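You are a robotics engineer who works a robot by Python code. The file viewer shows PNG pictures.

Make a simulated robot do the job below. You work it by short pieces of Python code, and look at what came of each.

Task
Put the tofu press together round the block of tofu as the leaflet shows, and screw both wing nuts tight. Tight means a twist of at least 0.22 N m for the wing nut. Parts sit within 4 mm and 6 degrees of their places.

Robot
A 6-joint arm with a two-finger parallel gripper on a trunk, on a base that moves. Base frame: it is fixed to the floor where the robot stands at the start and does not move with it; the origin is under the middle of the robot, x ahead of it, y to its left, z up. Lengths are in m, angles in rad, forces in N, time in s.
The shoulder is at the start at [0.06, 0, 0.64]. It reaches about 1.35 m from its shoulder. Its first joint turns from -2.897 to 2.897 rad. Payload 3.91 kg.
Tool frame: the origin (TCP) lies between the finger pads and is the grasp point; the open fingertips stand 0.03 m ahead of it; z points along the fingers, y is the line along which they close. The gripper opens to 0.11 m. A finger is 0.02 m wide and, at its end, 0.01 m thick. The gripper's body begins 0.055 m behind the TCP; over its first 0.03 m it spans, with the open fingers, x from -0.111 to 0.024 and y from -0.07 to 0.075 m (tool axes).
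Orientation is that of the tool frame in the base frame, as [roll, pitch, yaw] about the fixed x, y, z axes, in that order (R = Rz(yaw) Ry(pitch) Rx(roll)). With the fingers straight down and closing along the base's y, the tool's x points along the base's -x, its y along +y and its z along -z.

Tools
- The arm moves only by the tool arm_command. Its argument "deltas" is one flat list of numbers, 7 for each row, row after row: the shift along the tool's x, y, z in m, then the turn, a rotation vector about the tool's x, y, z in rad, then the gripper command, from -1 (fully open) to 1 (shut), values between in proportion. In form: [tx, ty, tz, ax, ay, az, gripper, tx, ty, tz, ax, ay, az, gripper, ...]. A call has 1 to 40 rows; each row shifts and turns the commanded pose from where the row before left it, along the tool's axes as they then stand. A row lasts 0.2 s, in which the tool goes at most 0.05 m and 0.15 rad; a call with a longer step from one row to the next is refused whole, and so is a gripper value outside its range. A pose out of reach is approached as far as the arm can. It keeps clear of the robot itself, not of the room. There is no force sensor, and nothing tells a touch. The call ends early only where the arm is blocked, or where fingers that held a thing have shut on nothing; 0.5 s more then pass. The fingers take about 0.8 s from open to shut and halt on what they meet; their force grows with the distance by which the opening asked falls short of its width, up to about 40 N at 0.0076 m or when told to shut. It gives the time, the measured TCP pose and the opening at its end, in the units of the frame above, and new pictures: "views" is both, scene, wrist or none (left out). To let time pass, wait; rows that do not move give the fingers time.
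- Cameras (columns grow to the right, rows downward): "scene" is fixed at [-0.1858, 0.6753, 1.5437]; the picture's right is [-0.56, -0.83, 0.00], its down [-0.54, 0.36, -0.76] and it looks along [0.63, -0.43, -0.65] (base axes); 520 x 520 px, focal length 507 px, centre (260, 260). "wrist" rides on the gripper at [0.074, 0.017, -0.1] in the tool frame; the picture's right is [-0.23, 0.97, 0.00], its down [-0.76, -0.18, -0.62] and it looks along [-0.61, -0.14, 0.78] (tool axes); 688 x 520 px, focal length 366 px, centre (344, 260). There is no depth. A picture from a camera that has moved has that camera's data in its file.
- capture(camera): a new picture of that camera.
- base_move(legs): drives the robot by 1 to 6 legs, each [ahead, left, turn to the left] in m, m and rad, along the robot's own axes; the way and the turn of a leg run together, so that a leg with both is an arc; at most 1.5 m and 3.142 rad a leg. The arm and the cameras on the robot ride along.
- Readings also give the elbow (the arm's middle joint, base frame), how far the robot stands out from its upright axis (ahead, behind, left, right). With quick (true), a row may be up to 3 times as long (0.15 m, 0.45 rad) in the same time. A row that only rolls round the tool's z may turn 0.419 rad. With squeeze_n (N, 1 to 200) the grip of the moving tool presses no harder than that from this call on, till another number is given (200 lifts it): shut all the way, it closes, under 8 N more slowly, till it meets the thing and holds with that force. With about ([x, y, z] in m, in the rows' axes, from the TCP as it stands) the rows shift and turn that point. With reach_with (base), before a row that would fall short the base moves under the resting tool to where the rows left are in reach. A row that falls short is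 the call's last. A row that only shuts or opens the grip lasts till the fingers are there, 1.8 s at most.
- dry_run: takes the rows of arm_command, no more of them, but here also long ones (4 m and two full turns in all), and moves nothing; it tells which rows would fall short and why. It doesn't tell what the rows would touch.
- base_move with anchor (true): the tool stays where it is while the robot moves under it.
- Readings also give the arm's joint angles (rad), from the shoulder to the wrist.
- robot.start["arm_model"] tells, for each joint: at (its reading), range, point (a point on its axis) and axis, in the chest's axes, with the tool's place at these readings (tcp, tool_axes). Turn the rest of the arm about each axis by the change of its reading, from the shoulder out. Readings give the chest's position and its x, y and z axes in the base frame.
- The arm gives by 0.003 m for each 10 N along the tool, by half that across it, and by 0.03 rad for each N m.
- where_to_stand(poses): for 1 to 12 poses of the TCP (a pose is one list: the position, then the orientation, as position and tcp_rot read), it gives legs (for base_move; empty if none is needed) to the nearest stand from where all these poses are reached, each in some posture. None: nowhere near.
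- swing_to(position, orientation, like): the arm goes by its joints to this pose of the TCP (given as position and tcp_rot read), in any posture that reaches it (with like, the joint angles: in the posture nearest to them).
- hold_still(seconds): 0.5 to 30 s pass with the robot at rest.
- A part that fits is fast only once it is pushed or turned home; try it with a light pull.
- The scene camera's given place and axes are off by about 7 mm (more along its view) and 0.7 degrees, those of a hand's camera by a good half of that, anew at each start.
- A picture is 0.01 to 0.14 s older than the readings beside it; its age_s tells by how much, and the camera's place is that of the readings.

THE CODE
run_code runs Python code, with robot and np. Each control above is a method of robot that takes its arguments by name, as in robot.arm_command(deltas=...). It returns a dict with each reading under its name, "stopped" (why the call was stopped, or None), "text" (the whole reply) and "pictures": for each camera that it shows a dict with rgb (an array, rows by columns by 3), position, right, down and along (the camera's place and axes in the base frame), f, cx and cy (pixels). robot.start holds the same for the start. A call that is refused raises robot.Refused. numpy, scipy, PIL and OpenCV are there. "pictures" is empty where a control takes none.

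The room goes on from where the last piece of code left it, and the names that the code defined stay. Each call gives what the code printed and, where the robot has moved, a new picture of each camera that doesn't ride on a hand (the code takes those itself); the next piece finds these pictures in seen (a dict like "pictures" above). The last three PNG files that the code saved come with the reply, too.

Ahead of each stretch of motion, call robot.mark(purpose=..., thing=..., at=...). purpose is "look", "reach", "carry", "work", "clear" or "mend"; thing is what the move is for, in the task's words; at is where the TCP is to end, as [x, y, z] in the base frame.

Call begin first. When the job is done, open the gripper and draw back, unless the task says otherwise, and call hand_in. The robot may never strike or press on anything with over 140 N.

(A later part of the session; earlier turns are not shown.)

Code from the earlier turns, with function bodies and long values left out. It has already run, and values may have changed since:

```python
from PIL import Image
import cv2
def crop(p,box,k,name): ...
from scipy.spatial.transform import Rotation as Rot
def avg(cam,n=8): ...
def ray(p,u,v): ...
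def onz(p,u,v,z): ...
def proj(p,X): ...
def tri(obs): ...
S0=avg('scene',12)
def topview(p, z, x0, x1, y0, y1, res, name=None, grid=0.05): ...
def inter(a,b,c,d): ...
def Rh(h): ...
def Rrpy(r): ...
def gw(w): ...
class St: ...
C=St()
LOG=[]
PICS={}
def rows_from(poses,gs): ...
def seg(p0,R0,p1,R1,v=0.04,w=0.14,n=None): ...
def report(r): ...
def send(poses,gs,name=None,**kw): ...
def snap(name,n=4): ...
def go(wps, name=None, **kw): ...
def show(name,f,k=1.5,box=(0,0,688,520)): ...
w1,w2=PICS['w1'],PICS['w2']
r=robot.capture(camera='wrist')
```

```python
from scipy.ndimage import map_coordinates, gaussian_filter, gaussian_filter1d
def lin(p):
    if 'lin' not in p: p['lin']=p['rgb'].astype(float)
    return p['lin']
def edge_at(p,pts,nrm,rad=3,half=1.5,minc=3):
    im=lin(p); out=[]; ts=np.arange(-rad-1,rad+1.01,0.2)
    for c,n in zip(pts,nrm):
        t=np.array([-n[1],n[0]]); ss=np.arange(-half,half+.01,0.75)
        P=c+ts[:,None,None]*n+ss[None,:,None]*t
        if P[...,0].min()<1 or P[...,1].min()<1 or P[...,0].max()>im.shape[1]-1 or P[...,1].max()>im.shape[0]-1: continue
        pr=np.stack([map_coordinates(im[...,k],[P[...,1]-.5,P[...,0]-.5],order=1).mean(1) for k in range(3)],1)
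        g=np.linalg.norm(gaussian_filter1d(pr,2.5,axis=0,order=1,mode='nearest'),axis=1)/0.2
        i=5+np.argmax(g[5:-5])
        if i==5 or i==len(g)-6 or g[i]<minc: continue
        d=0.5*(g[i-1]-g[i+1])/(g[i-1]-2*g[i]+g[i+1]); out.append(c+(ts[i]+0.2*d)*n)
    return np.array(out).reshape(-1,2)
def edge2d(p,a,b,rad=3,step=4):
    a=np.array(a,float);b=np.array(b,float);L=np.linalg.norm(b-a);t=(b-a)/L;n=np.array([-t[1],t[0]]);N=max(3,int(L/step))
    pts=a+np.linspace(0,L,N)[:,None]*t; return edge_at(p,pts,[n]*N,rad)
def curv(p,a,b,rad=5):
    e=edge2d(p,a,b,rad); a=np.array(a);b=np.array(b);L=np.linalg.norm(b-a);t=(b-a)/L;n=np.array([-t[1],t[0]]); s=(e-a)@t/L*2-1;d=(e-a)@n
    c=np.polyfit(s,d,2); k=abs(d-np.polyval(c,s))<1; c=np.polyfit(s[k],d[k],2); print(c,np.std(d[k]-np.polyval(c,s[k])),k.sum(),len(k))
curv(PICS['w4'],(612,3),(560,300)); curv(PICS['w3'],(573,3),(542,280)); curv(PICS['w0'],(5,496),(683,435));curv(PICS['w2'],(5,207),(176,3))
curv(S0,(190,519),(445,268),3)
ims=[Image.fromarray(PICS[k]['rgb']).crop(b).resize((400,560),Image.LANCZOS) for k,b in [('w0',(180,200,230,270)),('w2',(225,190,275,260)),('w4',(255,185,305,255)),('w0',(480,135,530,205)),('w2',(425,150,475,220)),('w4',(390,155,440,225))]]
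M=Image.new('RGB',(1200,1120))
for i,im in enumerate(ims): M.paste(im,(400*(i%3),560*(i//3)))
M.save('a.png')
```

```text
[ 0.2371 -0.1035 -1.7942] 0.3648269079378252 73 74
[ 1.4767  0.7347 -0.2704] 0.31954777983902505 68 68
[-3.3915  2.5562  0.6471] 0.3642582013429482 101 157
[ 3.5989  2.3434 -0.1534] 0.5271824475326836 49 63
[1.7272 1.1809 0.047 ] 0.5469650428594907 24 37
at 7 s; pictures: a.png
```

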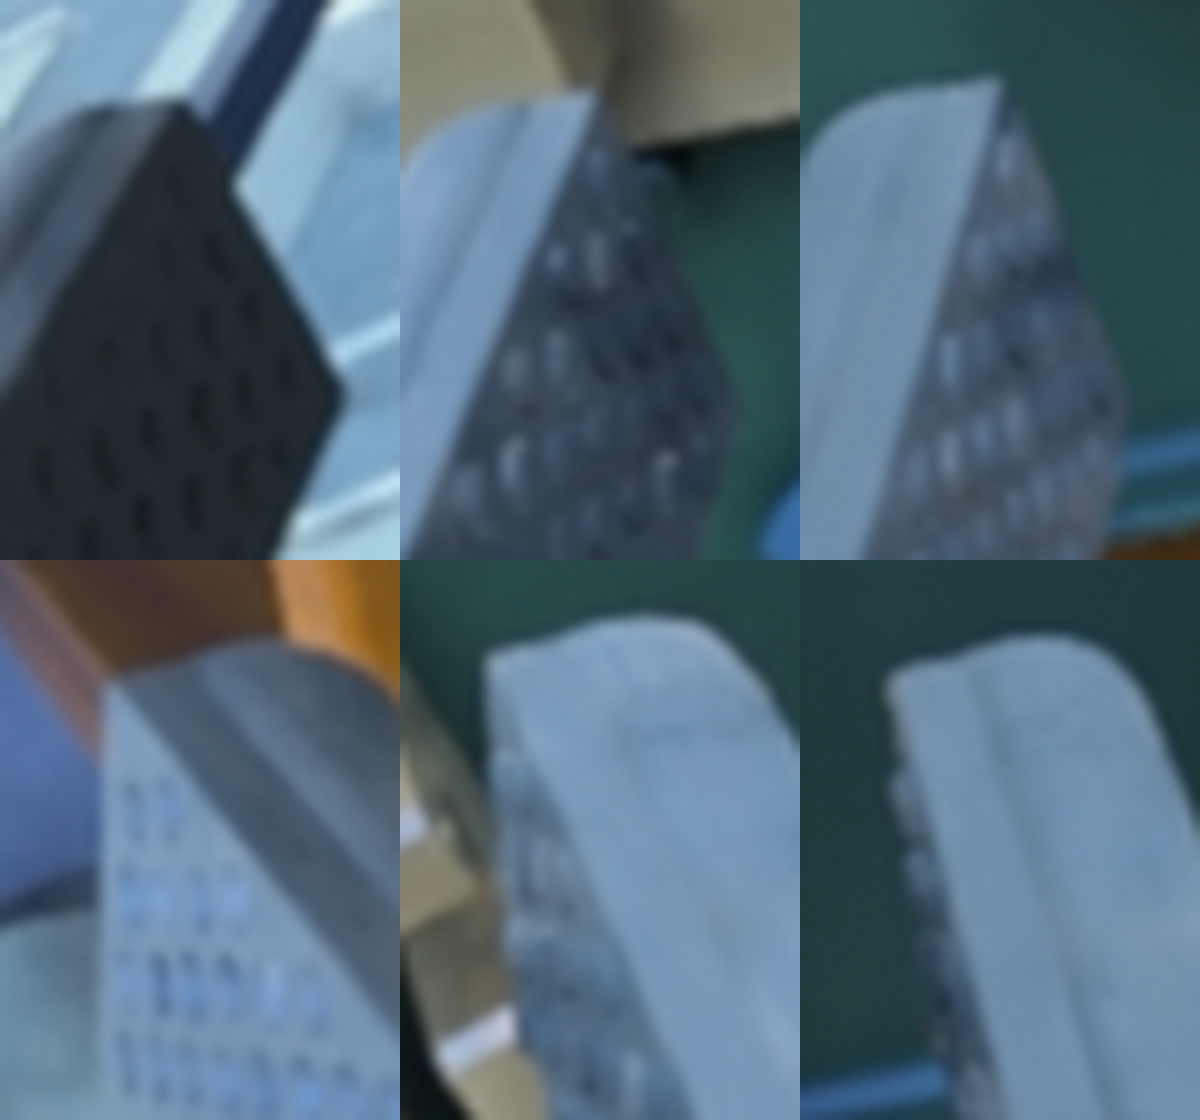

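```python
from scipy.optimize import least_squares
V={}; PR={}   # values, priors
def par(n,v,s=None):
    V[n]=np.atleast_1d(np.array(v,float)); PR[n]=(V[n].copy(),np.ones_like(V[n])*(1e3 if s is None else np.array(s,float)))
def camR(p):
    M=np.stack([p['right'],p['down'],p['along']],1); U,_,Vt=np.linalg.svd(M); return U@Vt
HE_R=Rot.from_matrix([p['mR'].T@camR(p) for p in PICS.values()]).mean().as_matrix()
HE_t=np.mean([p['mR'].T@(p['position']-p['mp']) for p in PICS.values()],0); print(HE_R,HE_t)
def rv(v):
    th=np.sqrt(v@v); K=np.array([[0,-v[2],v[1]],[v[2],0,-v[0]],[-v[1],v[0],0]])
    return np.eye(3)+K+K@K/2 if th<1e-5 else np.eye(3)+np.sin(th)/th*K+(1-np.cos(th))/th**2*K@K
par('he',np.zeros(6),[.003]*3+[.006]*3); par('wi',[0,-0.02,0,0],[.01,.03,2,2])
par('sc',np.zeros(6),[.007]*3+[.01]*3); par('si',[0,0,0,0],[.01,.03,2,2]); par('off',np.zeros(6),[.002]*3+[.004]*3)
PICS['s0']=S0
def toolpose(n):
    p=PICS[n]; d=V['T'+n]; return p['cp']+d[:3], rv(d[3:])@p['cR']
def cam(n):
    if n[0]=='s':
        d=V['sc']; i=V['si']; return S0['position']+d[:3], rv(d[3:])@SC_R, 506.6*(1+i[0]), i[1], np.array([260,260])+i[2:]
    t,R=toolpose(n); d=V['he']; i=V['wi']; return t+R@(HE_t+d[:3]), R@rv(d[3:])@HE_R, 365.5*(1+i[0]), i[1], np.array([344,260])+i[2:]
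SC_R=camR(S0)
def pj(c,X):
    t,R,f,k,pp=c; d=(np.asarray(X)-t)@R; m=d[...,:2]/d[...,2:]; return pp+f*m*(1+k*(m*m).sum(-1,keepdims=True))
def und(c,uv):
    t,R,f,k,pp=c; m0=(np.asarray(uv,float)-pp)/f; m=m0
    for i in range(4): m=m0/(1+k*(m*m).sum(-1,keepdims=True))
    return m
def bz(n,u,v,z):
    c=cam(n); d=c[1]@np.append(und(c,(u,v)),1); return c[0]+d*(z-c[0][2])/d[2]
def addpic(n): 
    if 'T'+n not in V: par('T'+n,np.zeros(6))
for n in ['w0','w1','w2','w3','w4']: addpic(n)
# factors: name -> (deps, fn)
F={}
def cdeps(n): return ['sc','si'] if n[0]=='s' else ['he','wi','T'+n]
SIGC=np.array([.0007]*3+[.003]*3); SIGM=np.array([.001]*3+[.002]*3)
def posefac(n):
    addpic(n); p=PICS[n]
    m=np.r_[p['mp']-p['cp'],Rot.from_matrix(p['mR']@p['cR'].T).as_rotvec()]
    R2=camR(p)@HE_R.T; m2=np.r_[p['position']-R2@HE_t-p['cp'],Rot.from_matrix(R2@p['cR'].T).as_rotvec()]
    p['m1'],p['m2']=m,m2
    F['pose',n]=(['T'+n,'off'],lambda:np.r_[(V['T'+n]-V['off'])/SIGC*p.get('free',1),(V['T'+n]-(m+m2)/2)/SIGM])
for n in ['w0','w1','w2','w3','w4']: posefac(n); print(n,PICS[n]['m1']*1e3,PICS[n]['m2']*1e3)
def pt(name,obs,z=None,s=0.5):
    X,_=tri([(PICS[n],*uv) for n,uv in obs.items()])
    if z is None: par(name,X); get=lambda:V[name]; dp=[name]
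    else:
        par(name,X[:2]); 
        if z not in V: par(z,X[2])
        get=lambda:np.r_[V[name],V[z]]; dp=[name,z]
    for n,uv in obs.items(): F['pt',name,n]=(dp+cdeps(n),lambda n=n,uv=uv:(pj(cam(n),get())-uv)/s)
par('fing',[.01,0.0,.03],[.001,.0005,.0007])
def fpt(n,side,near,uv,s=0.5):
    def fn():
        t,R=toolpose(n); f=V['fing']; return (pj(cam(n),t+R@np.array([near*f[0],side*(PICS[n]['w']/2+f[1]),f[2]]))-uv)/s
    F['f',n,side,near]=(['fing','he','wi'],fn)
def solve(free=None,it=12,verb=True,keys=None):
    ks=[k for k in F if (free is None or any(d in free for d in F[k][0])) and (keys is None or keys(k))]
    names=sorted({d for k in ks for d in F[k][0] if free is None or d in free}); o={};N=0
    for n in names: o[n]=N; N+=len(V[n])
    for _ in range(it):
        H=np.zeros((N,N)); g=np.zeros(N); cost=0;cnt=0
        for n in names:
            m,s=PR[n]; i=np.arange(o[n],o[n]+len(m)); H[i,i]+=1/s**2; g[i]+=(V[n]-m)/s**2
        for k in ks:
            dp,fn=F[k]; r=fn(); J=[];ix=[]
            for d in dict.fromkeys(dp):
                if d not in o: continue
                for j in range(len(V[d])):
                    V[d][j]+=1e-6; J.append((fn()-r)/1e-6); V[d][j]-=1e-6; ix.append(o[d]+j)
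            J=np.array(J).T; w=1/np.sqrt(1+(r/2)**2) if k[0]!='pose' else np.ones_like(r)
            H[np.ix_(ix,ix)]+=J.T@(J*w[:,None]); g[ix]+=J.T@(w*r); cost+=(w*r*r).sum();cnt+=len(r)
        dx=-np.linalg.solve(H,g)
        for n in names: V[n]+=dx[o[n]:o[n]+len(V[n])]
        if abs(dx@g)<1e-3: break
    sd=np.sqrt(np.diag(np.linalg.inv(H)))
    for n in names: SD[n]=sd[o[n]:o[n]+len(V[n])]
    if verb: print('cost',round(cost,1),'n',cnt)
SD={}
def pv(*ns):
    for n in ns: print(n,np.round(V[n]*1e3,2),'+-',np.round(SD.get(n,np.zeros(1))*1e3,2))
def worst(n=10):
    for v,k in sorted([(float(np.sqrt(np.mean(F[k][1]()**2))),k) for k in F],key=lambda a:-a[0])[:n]: print(round(v,2),k,np.round(F[k][1]()[:12],1))
a1=lambda x,y:(340+x/3.5,y/3.5); a2=lambda x,y:(250+x/3.5,y/3.5); h=lambda x,y:(x/2,y/2); sb=lambda x,y:(290+x/8,210+y/8); sc_=lambda x,y:(215+x/8,200+y/8); t15=lambda x,y:(x/1.5,y/1.5); sa=lambda x,y:(130+x/5,290+y/5)
pt('h1',dict(w1=a1(337,336),w2=a2(160,240),s0=sb(601,254)),'zbar')
pt('h2',dict(w1=a1(982,580),w2=a2(606,847),w3=h(659.5,404),w4=h(584,261),s0=sb(190,582)),'zbar')
pt('bc1',dict(w1=a1(1011,654),w2=a2(607,924),w3=h(643,459),w4=h(566,345),s0=sb(96,603)),'zbar')
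pt('bc2',dict(w1=a1(1095,561),w2=a2(690,880),w3=h(705,445),w4=h(650,324)),'zbar')
pt('mA',dict(w2=a2(250,655),w3=h(446,159),s0=sc_(881,432)),'zmat')
pt('mB',dict(w1=a1(726,606),w2=a2(411,753),w3=h(546,288),w4=h(417,86),s0=sc_(822,540)),'zmat')
pt('mC',dict(w2=a2(216,981),w3=h(360,413),w4=h(186,283),s0=sc_(478,445)),'zmat')
pt('mD',dict(w2=a2(69,906),w3=h(254,315),w4=h(17,128),s0=sc_(548,338)),'zmat')
pt('ef1',dict(w1=a1(744,379),w2=a2(474,517),w3=h(639,65),s0=sb(557,298)),'zew')
pt('ef2',dict(w1=a1(779,325),w2=a2(520,484),w3=h(680,52),s0=sb(590,315)),'zew')
pt('en1',dict(w2=a2(810,284),s0=sb(790,415)),'zew'); pt('en2',dict(w2=a2(870,240),s0=sb(824,434)),'zew')
pt('lf1',dict(w3=h(769,595),w4=h(735,523),s0=sb(122,650)),'zlw',.7); pt('lf2',dict(w3=h(797,590),w4=h(772,516),s0=sb(156,668)),'zlw',.7)
pt('ln1',dict(w2=a2(1132,947),w4=h(984,476),s0=sb(365,790)),'zlw',.7); pt('ln2',dict(w2=a2(1179,928),w4=h(1026,468),s0=sb(402,812)),'zlw',.7)
pt('n1',dict(w1=a1(1012,787),w2=a2(560,1042),w3=h(590,535),s0=sc_(486,712)),'znut')
pt('n2',dict(w2=a2(381,1126),w4=h(337,494),s0=sc_(292,591)),'znut')
pt('lid1',dict(w0=(592.5,46.5),w1=a1(65,826),w2=t15(232,261)),'zlid',1)
pt('lid2',dict(w0=(659,46),w1=a1(180,916),w2=t15(273,333),s0=sc_(648,158)),'zlid',.7)
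pt('lid3',dict(w2=a2(111,711),w3=h(327,157),s0=sc_(800,348)),'zlid',.7)
pt('pan1',dict(w3=h(668,657),w4=h(620,626),s0=sa(581,146)),'zpan',1)
pt('pan2',dict(w2=a2(1190,980),s0=sa(901,366)),'zpan',1)
fpt('w0',-1,1,(180+183/8,200+101/8));fpt('w0',-1,-1,(180+345/8,200+397/8));fpt('w0',1,1,(480+107/8,135+122/8))
fpt('w2',-1,1,(225+195/8,190+91/8));fpt('w2',-1,-1,(225+337/8,190+400/8),1);fpt('w2',1,1,(425+86/8,150+96/8))
fpt('w4',-1,1,(255+203/8,185+79/8));fpt('w4',-1,-1,(255+328/8,185+400/8),1);fpt('w4',1,1,(390+87/8,155+110/8))
fpt('w1',1,1,a1(385,555));fpt('w1',1,-1,a1(393,725),2); fpt('w3',1,1,h(844,329)); fpt('w3',-1,1,h(525,397))
solve(); pv(*[n for n in V]); worst()
```

```text
[[-0.2278 -0.7616 -0.6067]
 [ 0.9737 -0.178  -0.1422]
 [ 0.0003 -0.6231  0.7821]] [ 0.0746  0.0173 -0.0997]
w0 [0. 0. 0. 0. 0. 0.] [ 1.1967 -0.0954  0.3552  0.0591 -2.7194 -0.7339]
w1 [-0.3     1.1     2.7     1.1262 -0.2879  0.1948] [ 0.0905  1.0856  2.4753  0.8926  0.1226 -1.6173]
w2 [ 0.5     2.8     1.6    -2.7664 -4.176   0.3338] [-0.1529  2.898   1.4391 -3.2377 -3.9657  1.318 ]
w3 [-0.4     3.3     2.6     0.5844 -2.5259  0.9035] [-0.9824  2.0543  2.5222 -1.636  -1.4019  0.5104]
w4 [ 0.6     1.1     1.     -3.765  -1.4752 -1.0953] [ 1.7804  0.9983  1.1033 -3.2005 -3.2942  0.8527]
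cost 65.6 n 244
he [-3.68 -0.52  4.13  5.84 -2.46  0.16] +- [0.59 0.41 1.07 2.31 3.72 1.83]
wi [   2.88    0.82  -36.87 -333.17] +- [   4.32    3.08 1045.99 1466.55]
sc [-2.36 -1.57 -0.39 -3.14  5.31  3.12] +- [4.76 5.19 5.59 4.84 5.01 3.95]
si [  -0.47   -0.21 -107.13 -161.  ] +- [   6.57   28.63 1869.44 1877.35]
off [ 0.23  1.42  1.47 -1.09 -1.69  0.36] +- [0.53 0.53 0.53 1.49 1.49 1.48]
Tw0 [ 0.32  0.84  0.89 -1.06 -1.3  -0.1 ] +- [0.65 0.65 0.66 1.59 1.67 1.68]
Tw1 [-0.35  0.91  1.82  0.   -0.03  0.59] +- [0.58 0.6  0.63 1.44 1.55 1.4 ]
Tw2 [ 0.21  2.02  1.45 -2.43 -4.    1.4 ] +- [0.54 0.55 0.58 1.47 1.44 1.27]
Tw3 [-0.    2.61  2.05  0.51 -1.48  0.76] +- [0.52 0.53 0.57 1.55 1.52 1.33]
Tw4 [ 0.99  0.91  1.33 -3.08 -2.6  -0.63] +- [0.56 0.6  0.6  1.65 1.55 1.46]
fing [ 9.73  0.84 29.77] +- [0.12 0.18 0.68]
h1 [471.52 -84.13] +- [0.69 0.7 ]
zbar [769.06] +- [1.82]
h2 [425.77 111.48] +- [0.7 1.1]
bc1 [434.27 139.61] +- [0.76 1.23]
bc2 [405.96 132.3 ] +- [0.71 1.2 ]
mA [499.6   18.16] +- [0.82 0.9 ]
zmat [758.6] +- [1.88]
mB [469.88  65.37] +- [0.74 0.97]
mC [560.55 122.49] +- [1.13 1.24]
mD [590.36  76.19] +- [1.15 1.11]
ef1 [426.39 -17.15] +- [0.55 0.72]
zew [813.34] +- [1.63]
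ef2 [415.26 -20.08] +- [0.55 0.71]
en1 [353.22 -35.44] +- [0.65 0.76]
en2 [341.75 -38.64] +- [0.67 0.76]
lf1 [378.53 176.8 ] +- [0.77 1.43]
zlw [817.78] +- [1.63]
lf2 [367.07 173.92] +- [0.77 1.41]
ln1 [305.02 158.55] +- [0.91 1.34]
ln2 [293.51 155.78] +- [0.95 1.32]
n1 [462.72 190.41] +- [0.9  1.56]
znut [762.06] +- [1.98]
n2 [534.65 207.13] +- [1.23 1.63]
lid1 [634.29 -57.52] +- [1.38 1.13]
zlid [763.18] +- [2.2]
lid2 [645.9   -2.49] +- [1.39 1.19]
lid3 [540.47  16.6 ] +- [1.05 1.03]
pan1 [426.43 289.97] +- [1.23 2.32]
zpan [755.74] +- [2.17]
pan2 [262.51 249.21] +- [1.43 2.19]
1.98 ('f', 'w0', -1, 1) [-0.9 -2.7]
1.59 ('pt', 'lid1', 'w0') [2.2 0.6]
1.19 ('pt', 'lid1', 'w2') [-0.5 -1.6]
1.19 ('pt', 'bc1', 'w1') [ 1.5 -0.8]
1.18 ('pt', 'lid2', 'w0') [-1.6 -0.6]
1.1 ('f', 'w3', -1, 1) [-1.5  0.5]
0.98 ('pt', 'bc1', 'w2') [-1.4  0. ]
0.97 ('f', 'w2', -1, 1) [ 1.3 -0.3]
0.88 ('pt', 'mB', 'w2') [-0.4  1.2]
0.85 ('f', 'w4', 1, 1) [0.4 1.1]
at 7 s; pictures: none, as the robot has not moved
```

```python
par('wi',[0,0,0,0],[.001,.001,.3,.3]); par('si',[0,0,0,0],[.001,.001,.3,.3]); PICS['w0']['free']=0.3
OBJ={}  # name -> dict(model, frame fn, deps)
def Rz(a): return np.array([[np.cos(a),-np.sin(a),0],[np.sin(a),np.cos(a),0],[0,0,1.]])
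def flat(name,model,x,y,yaw,z):
    par(name,[x,y,np.radians(yaw)]); OBJ[name]=dict(m=model,fr=lambda n=None:(np.r_[V[name][:2],V[z]],Rz(V[name][2])),dp=[name,z])
def loop(P): return [(P[i],P[(i+1)%len(P)]) for i in range(len(P))]
def rect(a0,a1,b0,b1,z): return loop([(a0,b0,z),(a1,b0,z),(a1,b1,z),(a0,b1,z)])
# models: origin on the top face
def m_lw():
    L,t,H,ni,no,c,nd=V['dLW']; E=[]
    for s in (-1,1):
        E+=[((-ni+c,s*t,0),(ni-c,s*t,0)),((-L,s*t,-H),(-.025,s*t,-H)),((L,s*t,-H),(.025,s*t,-H))]
        for a in (ni-c,no+c,L-c): E.append(((s*a,-t,0),(s*a,t,0)))
        for a in (ni,no,L): E.append(((s*a,-t,-c),(s*a,t,-c)))
        E.append(((s*L,-t,-H),(s*L,t,-H)))
        for u in (-1,1): E+=[((s*L,u*t,-c),(s*L,u*t,-H))]
    return np.array(E),[((-ni+c,-t,-H),(ni-c,t,0)),((-ni,-t,-H),(ni,t,-c)),((-L,-t,-H),(L,t,-nd)),((no,-t,-H),(L,t,-c)),((-L,-t,-H),(-no,t,-c)),((no+c,-t,-H),(L-c,t,0)),((-L+c,-t,-H),(-no-c,t,0))]
def m_ew():
    L,t,H=V['dEW']; E=rect(-L,L,-t,t,0)
    for s in (-1,1):
        E.append(((s*L,-t,-H),(s*L,t,-H)))
        for u in (-1,1): E+=[((s*L,u*t,0),(s*L,u*t,-H))]
    return np.array(E),[((-L,-t,-H),(L,t,0))]
def boxm(d):
    def m():
        L,t,H=V[d]; return np.array(rect(-L,L,-t,t,0)),[((-L,-t,-H),(L,t,0))]
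    return m
def m_base():
    L,B,gl,gi,go_=V['dB']; return np.array(rect(-L,L,-B,B,0)+rect(-gl,gl,gi,go_,0)+rect(-gl,gl,-go_,-gi,0)),[]
MOD={'lw':(m_lw,['dLW']),'ew':(m_ew,['dEW']),'bar':(boxm('dBar'),['dBar']),'mat':(boxm('dMat'),['dMat']),'base':(m_base,['dB'])}
par('dLW',[.081,.006,.064,.056,.069,.0015,.03],[.003,.001,.003,.003,.003,.001,.001]); par('dEW',[.06,.006,.06],.004); par('dBar',[.125,.015,.015],.004); par('dMat',[.0535,.0275,.004],.003)
par('dB',[.13,.075,.082,.029,.043],.005); par('zb',.766)
e1=np.array([np.cos(np.radians(13.5)),np.sin(np.radians(13.5))]); e2=np.array([-e1[1],e1[0]])
flat('LF','lw',*((V['lf1']+V['lf2'])/2-.0795*e2),103.5,'zlw'); flat('LN','lw',*((V['ln1']+V['ln2'])/2-.0795*e2),103.5,'zlw')
print(bz('w1',*a1(291,205),V['zew'][0]),bz('w3',*h(697,221),V['zlw'][0]),bz('w3',*h(715,304),V['zlw'][0]),bz('w3',*h(772,548),V['zlw'][0]),bz('w3',*h(780,576),V['zlw'][0]),V['LF'])
for uv in [(115,536),(385,781),(845,350),(567,252),(587,266),(699,347),(721,363),(385,626),(411,648),(677,283),(284,620)]: print(uv,bz('s0',*sa(*uv),.766))
```

```text
[ 0.4521 -0.1237  0.8133] [0.4105 0.0214 0.8178] [0.4046 0.0469 0.8178] [0.3793 0.1498 0.8178] [0.3749 0.1653 0.8178] [0.3914 0.0981 1.8064]
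(115, 536) [0.3536 0.5356 0.766 ]
(385, 781) [0.2178 0.5015 0.766 ]
(845, 350) [0.2754 0.2679 0.766 ]
(567, 252) [0.3753 0.3305 0.766 ]
(587, 266) [0.3649 0.3278 0.766 ]
(699, 347) [0.3075 0.3136 0.766 ]
(721, 363) [0.2966 0.311  0.766 ]
(385, 626) [0.2684 0.4732 0.766 ]
(411, 648) [0.2559 0.4699 0.766 ]
(677, 283) [0.3381 0.303  0.766 ]
(284, 620) [0.2899 0.5012 0.766 ]
at 7 s; pictures: none, as the robot has not moved
```

```python
par('dLW',[.081,.006,.064,.0548,.0675,.0018,.03],[.003,.001,.003,.003,.003,.001,.001]); par('dEW',[.055,.006,.06],.004)
par('dB',[.1203,.07,.0822,.029,.0415],.005)
flat('EF','ew',*((V['ef1']+V['ef2'])/2-.055*e2),103.5,'zew'); flat('EN','ew',*((V['en1']+V['en2'])/2-.055*e2),103.5,'zew')
flat('BAR','bar',*((V['h1']+V['h2'])/2),103.2,'zbar'); d=V['mD']-V['mA']; flat('MAT','mat',*((V['mA']+V['mB']+V['mC']+V['mD'])/4),np.degrees(np.arctan2(d[1],d[0])),'zmat')
flat('BASE','base',.3148,.4015,103.7,'zb')
PRESENT={n:['LF','LN','EF','EN','BAR','MAT','BASE'] for n in PICS}
def hit(o,X,t,R,lo,hi):
    a=(X-t)@R; b=(o-t)@R; d=b-a; d[np.abs(d)<1e-12]=1e-12
    t0=(np.array(lo)-a)/d; t1=(np.array(hi)-a)/d; n=np.minimum(t0,t1).max(-1); f=np.maximum(t0,t1).min(-1); return (n<f)&(f>0)&(n<1)
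def visible(n,X,own):
    c=cam(n); ok=((X-c[0])@c[1][:,2])>0.02; uv=pj(c,X); H,W=PICS[n]['rgb'].shape[:2]
    ok&=(uv[:,0]>3)&(uv[:,0]<W-3)&(uv[:,1]>3)&(uv[:,1]<H-3)
    if n[0]=='w':
        ok&=uv[:,1]<380-(uv[:,0]-35)*0.145; t,R=toolpose(n); w=PICS[n]['w']/2
        for lo,hi in [((-.0108,w+.0008,-.06),(.0108,w+.014,.0308)),((-.0108,w+.0008,-.06),(.0108,w+.02,.004))]:
            ok&=~hit(c[0],X,t,R,lo,hi); ok&=~hit(c[0],X,t,R,(lo[0],-hi[1],lo[2]),(hi[0],-lo[1],hi[2]))
    for ob in PRESENT[n]:
        O=OBJ[ob]; t,R=O['fr'](n); m=-.0002 if ob==own else .0004
        for lo,hi in MOD[O['m']][0]()[1]: ok&=~hit(c[0],X,t,R,np.array(lo)-m,np.array(hi)+m)
    for (x0,y0,x1,y1) in PICS[n].get('mask',[]): ok&=~((uv[:,0]>x0)&(uv[:,0]<x1)&(uv[:,1]>y0)&(uv[:,1]<y1))
    return ok
EP={}
def measure(n,ob,rad=2,sel=None,s=0.3,minc=3,step=3):
    O=OBJ[ob]; mf,md=MOD[O['m']]; t,R=O['fr'](n); E=mf()[0]@R.T+t; c=cam(n); pts=[];idx=[];ws=[]; samp={}
    for i,(A,B) in enumerate(E):
        if min((A-c[0])@c[1][:,2],(B-c[0])@c[1][:,2])<0.01: continue
        a,b=pj(c,A),pj(c,B); L=np.linalg.norm(b-a)
        if L<6 or L>5000: continue
        m=2.5/L; N=max(2,int(L/step)); X=A+np.linspace(m,1-m,N)[:,None]*(B-A); X=X[visible(n,X,ob)]
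        if len(X): samp[i]=(pj(c,X),(b-a)/L)
    for i,(uv,tt) in samp.items():
        if sel is not None and i not in sel: continue
        nn=np.array([-tt[1],tt[0]]); keep=np.ones(len(uv),bool)
        for j,(u2,t2) in samp.items():
            if j!=i and abs(t2@tt)>.9:
                D=uv[:,None]-u2[None]; keep&=~((abs(D@nn)<3.2)&(abs(D@tt)<2)).any(1)
        e=edge_at(PICS[n],uv[keep],[nn]*keep.sum(),rad,minc=minc)
        if len(e): pts.append(e); idx+=[i]*len(e); ws+=[1/(s*np.sqrt(max(1,len(e)/5)))]*len(e)
    if not pts: F.pop(('e',n,ob),None); EP.pop((n,ob),None); return
    pts=np.concatenate(pts); idx=np.array(idx); ws=np.array(ws); EP[n,ob]=(pts,idx,ws)
    def fn():
        t,R=O['fr'](n); c=cam(n); E=(mf()[0]@R.T+t-c[0])@c[1]; l=np.cross(E[:,0],E[:,1]); l/=np.linalg.norm(l[:,:2],axis=1,keepdims=True); l=l[idx]
        return ((und(c,pts)*l[:,:2]).sum(1)+l[:,2])*c[2]*ws
    F['e',n,ob]=(O['dp']+md+cdeps(n),fn)
def eres(n,ob):
    pts,idx,ws=EP[n,ob]; r=F['e',n,ob][1]()/ws; print(n,ob,{int(i):(int((idx==i).sum()),round(float(np.median(r[idx==i])),2),round(float(np.std(r[idx==i])),2)) for i in np.unique(idx)})
def draw(n,f,k=2,box=None,obs=None,extra=None,pts=True,gain=1):
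    p=PICS[n]; box=box or ((0,0,688,400) if n[0]=='w' else (0,0,520,520)); im=Image.fromarray(p['rgb']).crop(box); im=np.array(im.resize((int(im.width*k),int(im.height*k)),Image.LANCZOS)); c=cam(n); im=np.clip(im*float(gain),0,255).astype(np.uint8)
    def dots(uv,col,r=0):
        for u in (uv-box[:2])*k:
            if abs(u).max()<5000: cv2.circle(im,(int(u[0]),int(u[1])),r,col,-1)
    for ob in (PRESENT[n] if obs is None else obs):
        O=OBJ[ob]; t,R=O['fr'](n)
        for A,B in MOD[O['m']][0]()[0]@R.T+t:
            N=int(min(600,np.linalg.norm(pj(c,A)-pj(c,B))*k/4))+2; X=A+np.linspace(0,1,N)[:,None]*(B-A); dots(pj(c,X[visible(n,X,ob)]),(255,0,0),1)
        if pts and (n,ob) in EP: dots(EP[n,ob][0],(0,255,0),1)
    if extra is not None: dots(pj(c,np.array(extra)),(255,255,0),1)
    Image.fromarray(im).save(f)
for rad in (2.5,1.6):
    for n in ['w1','w2','w3','w4','s0']:
        for ob in PRESENT[n]:
            if ob=='BASE' and n!='s0': continue
            measure(n,ob,rad if n!='s0' else 1.3)
    solve()
pv('he','sc','off','dLW','dEW','dBar','dMat','dB','LF','LN','EF','EN','BAR','MAT','BASE','zb','zlw','zew','zbar','zmat','Tw4'); worst(6)
draw('w3','a.png');draw('w4','b.png');draw('s0','c.png',4,(130,200,440,470))
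```

```text
cost 352.4 n 3162
cost 351.6 n 3236
he [-3.93 -0.04  4.43  8.6  -3.09  1.21] +- [0.34 0.22 0.86 1.12 1.32 1.47]
sc [-1.41 -0.51  0.93 -3.64  6.37  2.78] +- [2.43 2.96 2.69 1.96 1.7  1.85]
off [ 0.08  1.62  1.67 -1.03 -2.54  0.53] +- [0.56 0.56 0.56 1.58 1.58 1.6 ]
dLW [79.96  6.13 64.77 54.33 68.45  2.2  30.  ] +- [0.31 0.02 0.23 0.26 0.3  0.02 1.  ]
dEW [54.8   6.12 61.74] +- [0.16 0.03 0.87]
dBar [125.77  15.08  15.  ] +- [0.36 0.06 4.  ]
dMat [54.14 28.    4.  ] +- [0.17 0.09 3.  ]
dB [120.52  70.57  81.41  28.33  41.88] +- [3.56 2.09 2.42 0.86 1.25]
LF [ 392.14   97.91 1813.31] +- [0.53 0.81 1.63]
LN [ 318.93   79.78 1814.76] +- [0.58 0.78 1.73]
EF [ 434.15  -71.96 1812.73] +- [0.49 0.55 1.74]
EN [ 361.04  -90.3  1813.32] +- [0.52 0.56 2.8 ]
BAR [ 449.16   13.54 1800.3 ] +- [0.5  0.66 1.66]
MAT [531.16  70.72 563.13] +- [0.61 0.78 1.96]
BASE [ 310.53  404.02 1816.51] +- [14.85  8.33  2.64]
zb [775.33] +- [22.82]
zlw [818.42] +- [1.24]
zew [813.76] +- [1.26]
zbar [769.16] +- [1.36]
zmat [759.01] +- [1.38]
Tw4 [ 1.32  0.97  1.34 -3.52 -2.83  0.92] +- [0.53 0.57 0.52 1.3  1.05 1.03]
1.97 ('f', 'w0', -1, 1) [-0.7 -2.7]
1.88 ('pt', 'lid1', 'w0') [2.6 0.7]
1.42 ('pt', 'lid1', 'w2') [-0.4 -2. ]
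1.22 ('f', 'w3', -1, 1) [-1.6  0.5]
1.14 ('pt', 'bc1', 'w1') [ 1.3 -0.9]
1.06 ('pt', 'bc1', 'w2') [-1.5  0.1]
at 7 s; pictures: a.png, b.png, c.png
```

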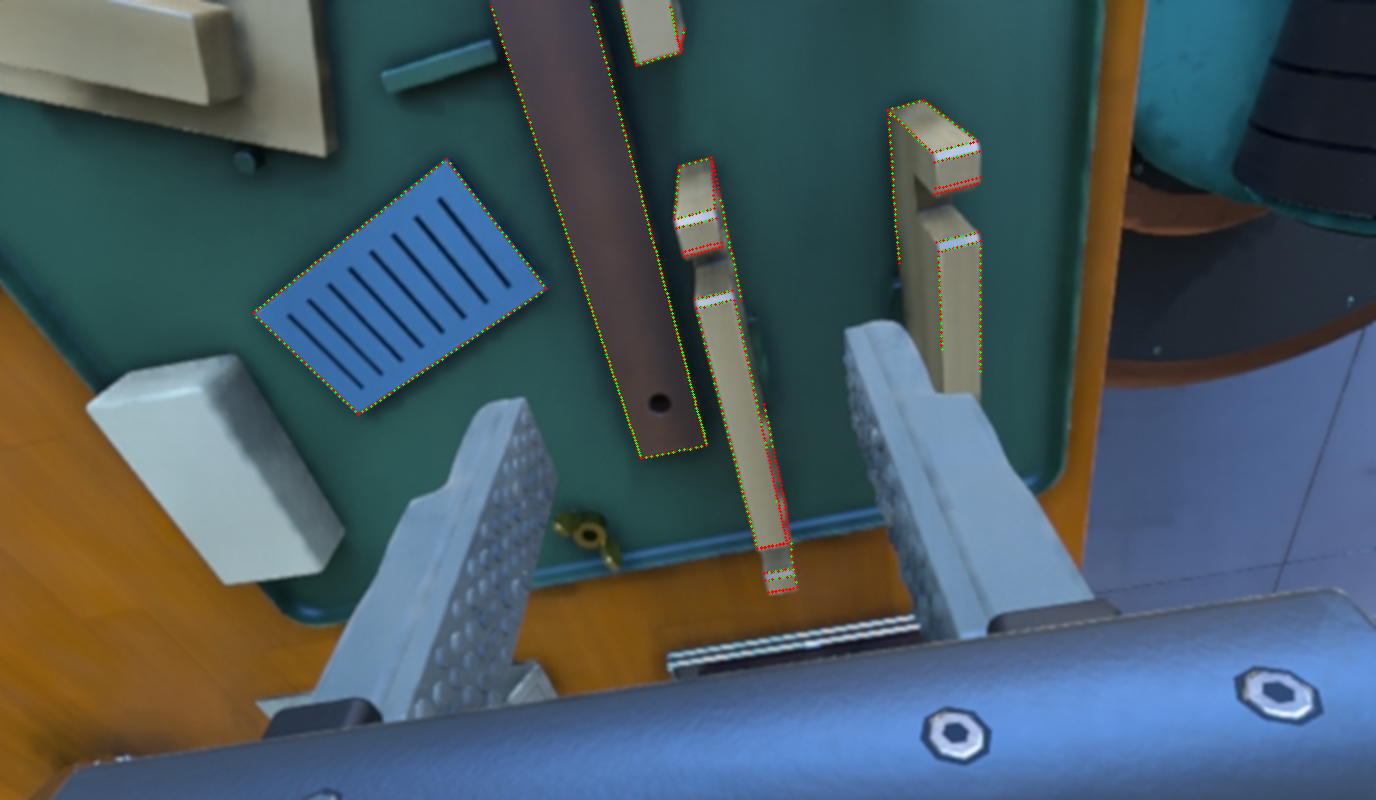

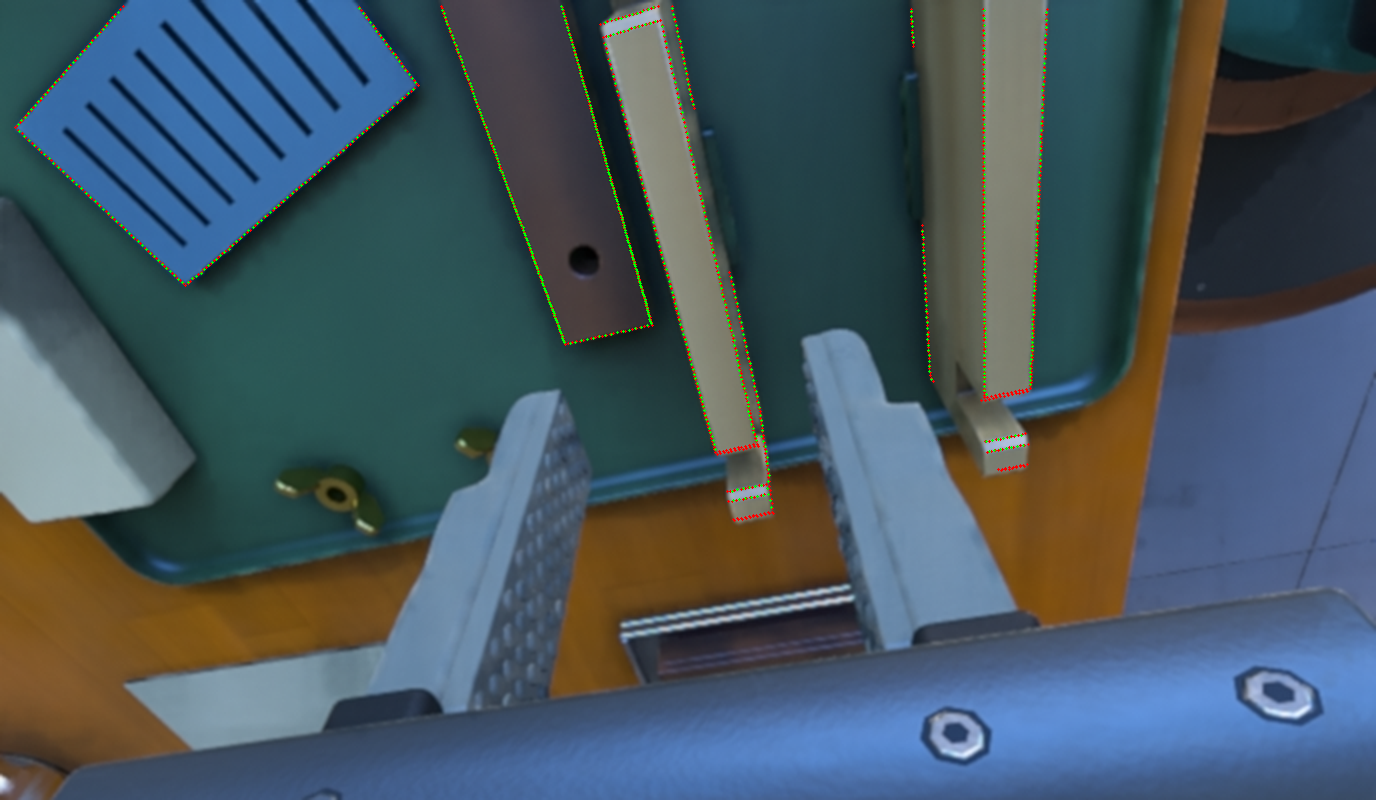

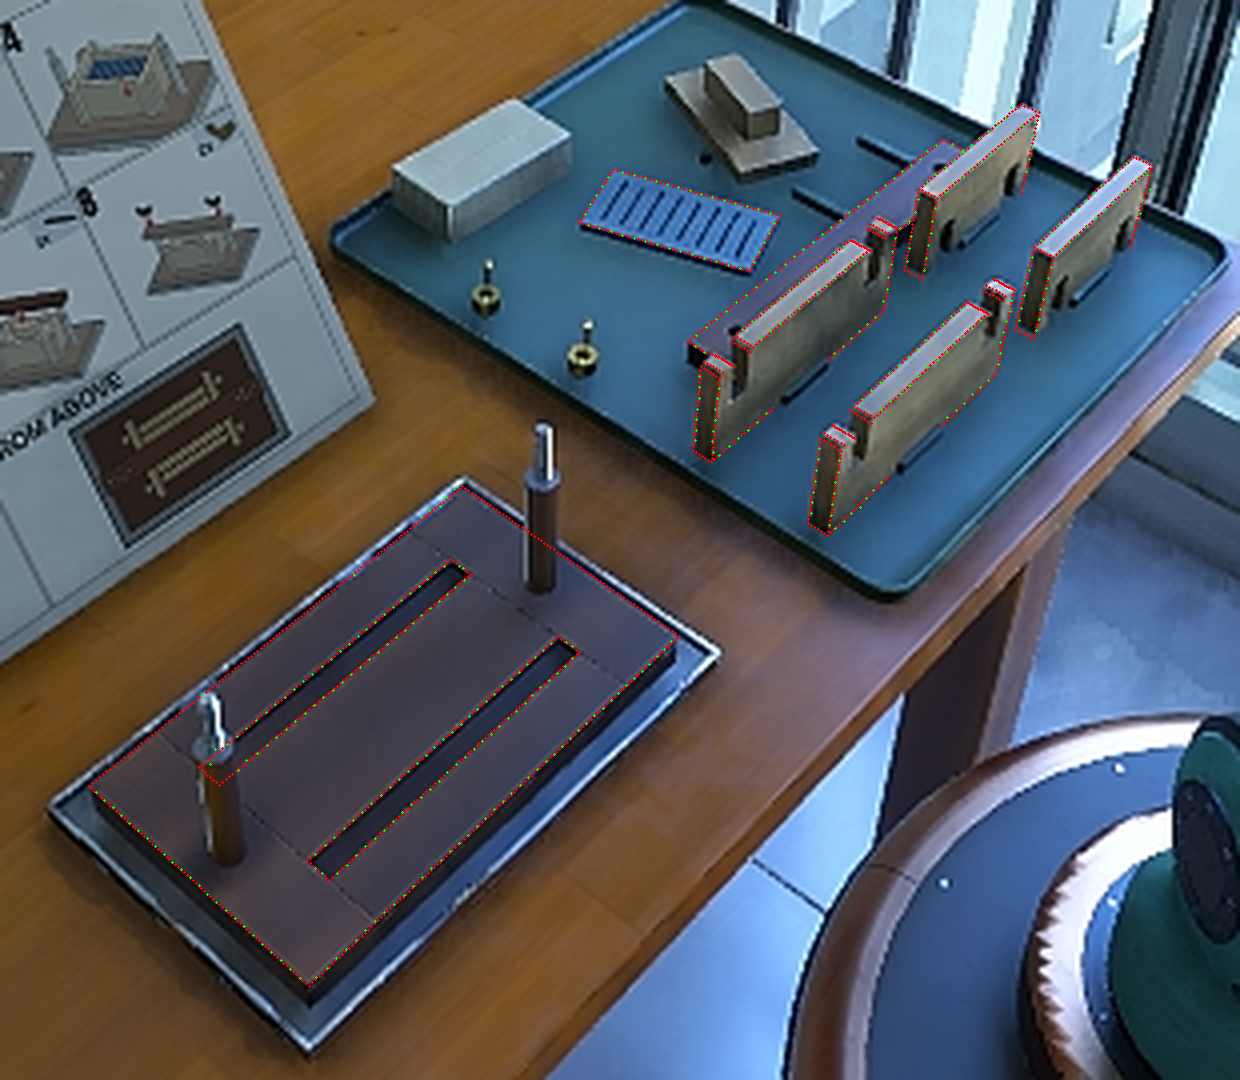

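```python
def aim(pos,R,ref,g=None,v=0.04):
    T=V['T'+ref] if isinstance(ref,str) else ref
    if np.isscalar(R): R=Rh(R)
    return (np.array(pos)-T[:3],rv(-T[3:])@R,g,v)
def grip(g,name=None,**kw): return send([(C.p,C.R)],[g],name,**kw)
ref=(V['Tw4']+V['off'])/2
P=np.r_[V['LF'][:2],V['zlw']+0.002]
robot.mark(purpose='reach',thing='first long wall',at=list(map(float,P)))
go([aim(P,np.degrees(V['LF'][2])+180,ref,gw(0.032),0.028)],'w5')
grip(1,'w6',squeeze_n=35)
for n in ['w5','w6']:
    posefac(n); PRESENT[n]=list(PRESENT['w4'])
    V['T'+n][:]=ref
draw('w5','a.png'); show('w6','b.png',2,(0,0,688,400))
```

```text
t 8.5 cmd [0.3914 0.0966 0.8189] meas-cmd mm [-0.1  1.8 -0.2] rot mrad [-4.3  1.5 -2. ] w 0.0324 q [-0.29, -0.372, 0.0, 2.368, -0.002, 1.147, -1.522] stop None
t 10.0 cmd [0.3914 0.0966 0.8189] meas-cmd mm [ 0.2  1.9 -0.2] rot mrad [-2.9  4.  -2. ] w 0.0116 q [-0.29, -0.37, 0.0, 2.368, -0.002, 1.147, -1.522] stop None
at 10 s; pictures: scene, a.png, b.png
```

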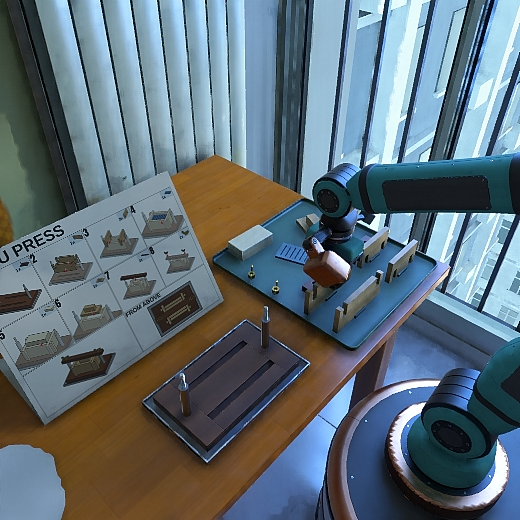

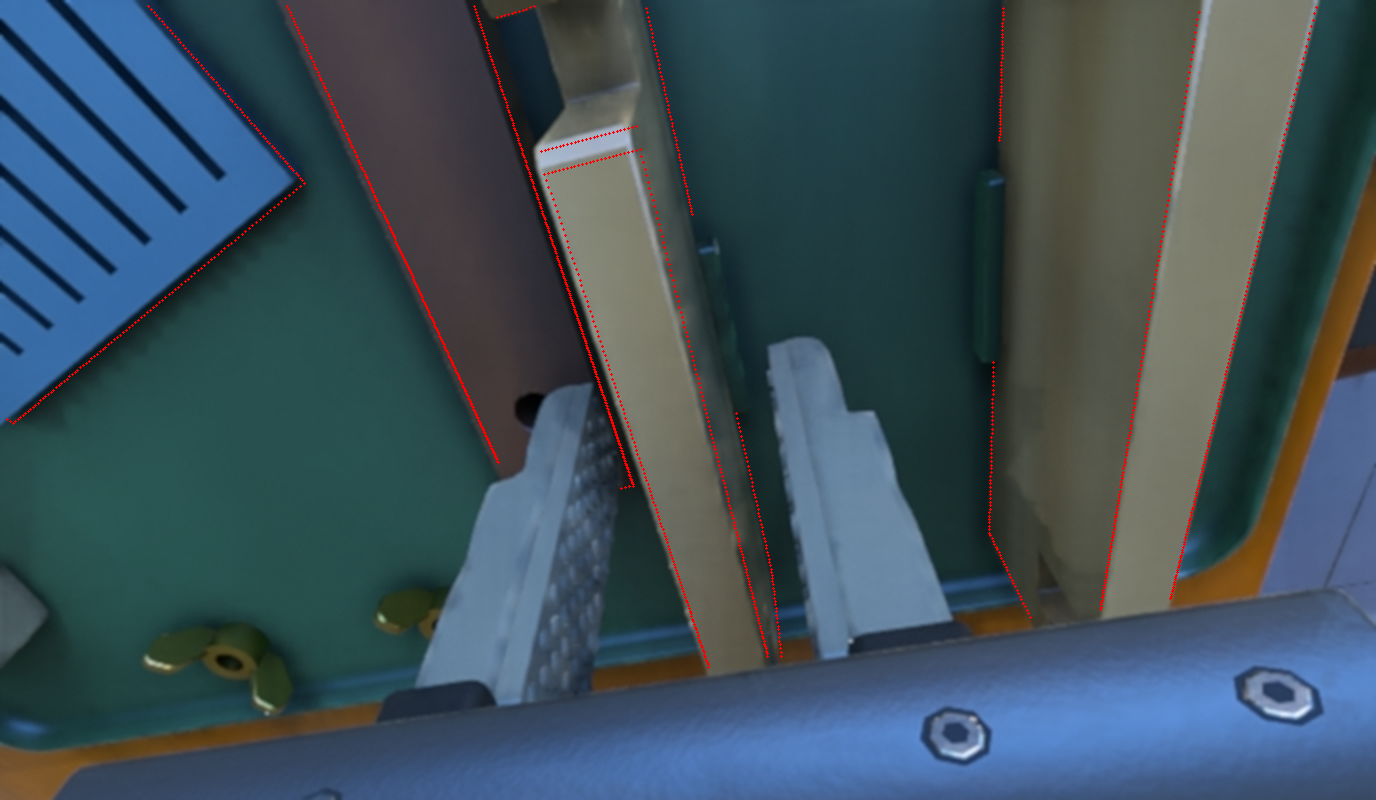

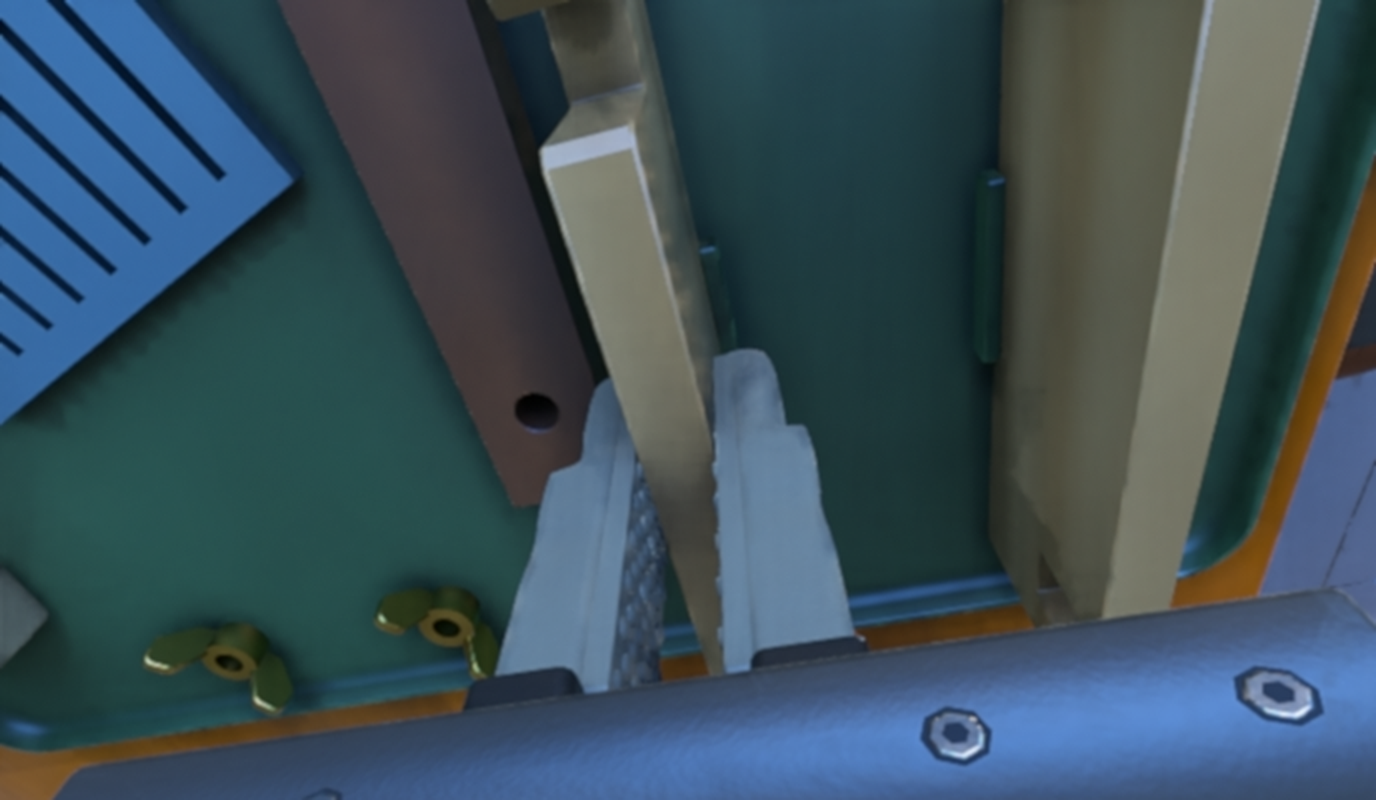

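```python
def reg(n,present,rads=(5,2.5,1.6),free=(),use=None,init=None):
    posefac(n); PRESENT[n]=list(present); p=PICS[n]
    V['T'+n][:]=((p['m1']+p['m2'])/2+V['off'])/2 if init is None else init
    for rad in rads:
        for ob in (present if use is None else use): measure(n,ob,rad)
        solve(['T'+n,*free],verb=False)
def held(name,src,n,sig=[.0007,.0007,.0007,.01,.004,.01]):
    t,R=OBJ[src]['fr'](n); tt,RT=toolpose(n); t0=RT.T@(t-tt); R0=RT.T@R; par(name,np.zeros(6),sig)
    def rel(): return t0+V[name][:3], rv(V[name][3:])@R0
    def fr(k):
        tt,RT=toolpose(k); a,B=rel(); return tt+RT@a,RT@B
    OBJ[name]=dict(m=OBJ[src]['m'],fr=fr,dp=[name],rel=rel)
reg('w5',['LF','LN','BAR','MAT']); reg('w6',['LF','LN','BAR','MAT'],use=['LN','BAR','MAT'])
def addpt(name,z,n,uv,s=.5):
    get=(lambda:np.r_[V[name],V[z]]) if z else (lambda:V[name])
    F['pt',name,n]=([name]+([z] if z else [])+cdeps(n),lambda:(pj(cam(n),get())-uv)/s)
addpt('h2','zbar','w6',h(537,413));addpt('n1','znut','w6',h(447,627));addpt('n2','znut','w6',h(229,662))
solve(); pv('he','off','Tw5','Tw6','dLW','LF','zlw')
held('hLF','LF','w6'); reg('w6',['hLF','LN','BAR','MAT'],free=['hLF'],init=V['Tw6'].copy(),rads=(3,1.6)); pv('hLF'); print(OBJ['hLF']['rel']())
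robot.mark(purpose='carry',thing='first long wall',at=[0.345,0.412,0.84])
go([(C.p+[0,0,.02],None,None,.02),(C.p+[-.003,.015,.09],),((0.372,0.19,0.975),),((0.358,0.29,0.98),)],'w7')
PICS['s7']=avg('scene',4)
reg('w7',['hLF','BASE'],use=['hLF'],rads=()); draw('w7','a.png')
```

```text
cost 464.8 n 5461
he [-3.68 -0.03  4.25  8.55 -3.6   0.59] +- [0.33 0.2  0.85 0.97 1.13 1.38]
off [ 0.02  1.62  1.29 -1.89 -1.61  0.1 ] +- [0.47 0.47 0.47 1.34 1.33 1.35]
Tw5 [-0.08  1.75  0.54 -3.16 -0.62  0.34] +- [0.42 0.42 0.44 1.08 0.92 0.84]
Tw6 [ 0.22  1.75  0.55 -3.85  2.16  0.95] +- [0.42 0.43 0.44 1.21 1.11 0.87]
dLW [80.07  6.05 64.41 54.51 67.9   2.16 30.  ] +- [0.21 0.02 0.17 0.17 0.2  0.02 1.  ]
LF [ 392.03   97.52 1813.32] +- [0.42 0.61 1.46]
zlw [819.5] +- [1.05]
hLF [-0.56  0.02  1.3  -8.21 -5.78 -0.69] +- [0.03 0.07 0.27 1.02 3.54 1.44]
(array([ 0.0004, -0.0001,  0.0013]), array([[-1.    ,  0.0005,  0.0061],
       [ 0.0004,  1.    , -0.0031],
       [-0.0061, -0.0031, -1.    ]]))
t 12.3 cmd [0.358 0.29  0.98 ] meas-cmd mm [2.1 0.6 1.8] rot mrad [-4.8  3.5 -2. ] w 0.0116 q [-0.771, -0.298, 0.0, 2.014, 0.0, 1.429, -1.04] stop None
at 12 s; pictures: scene, a.png
```

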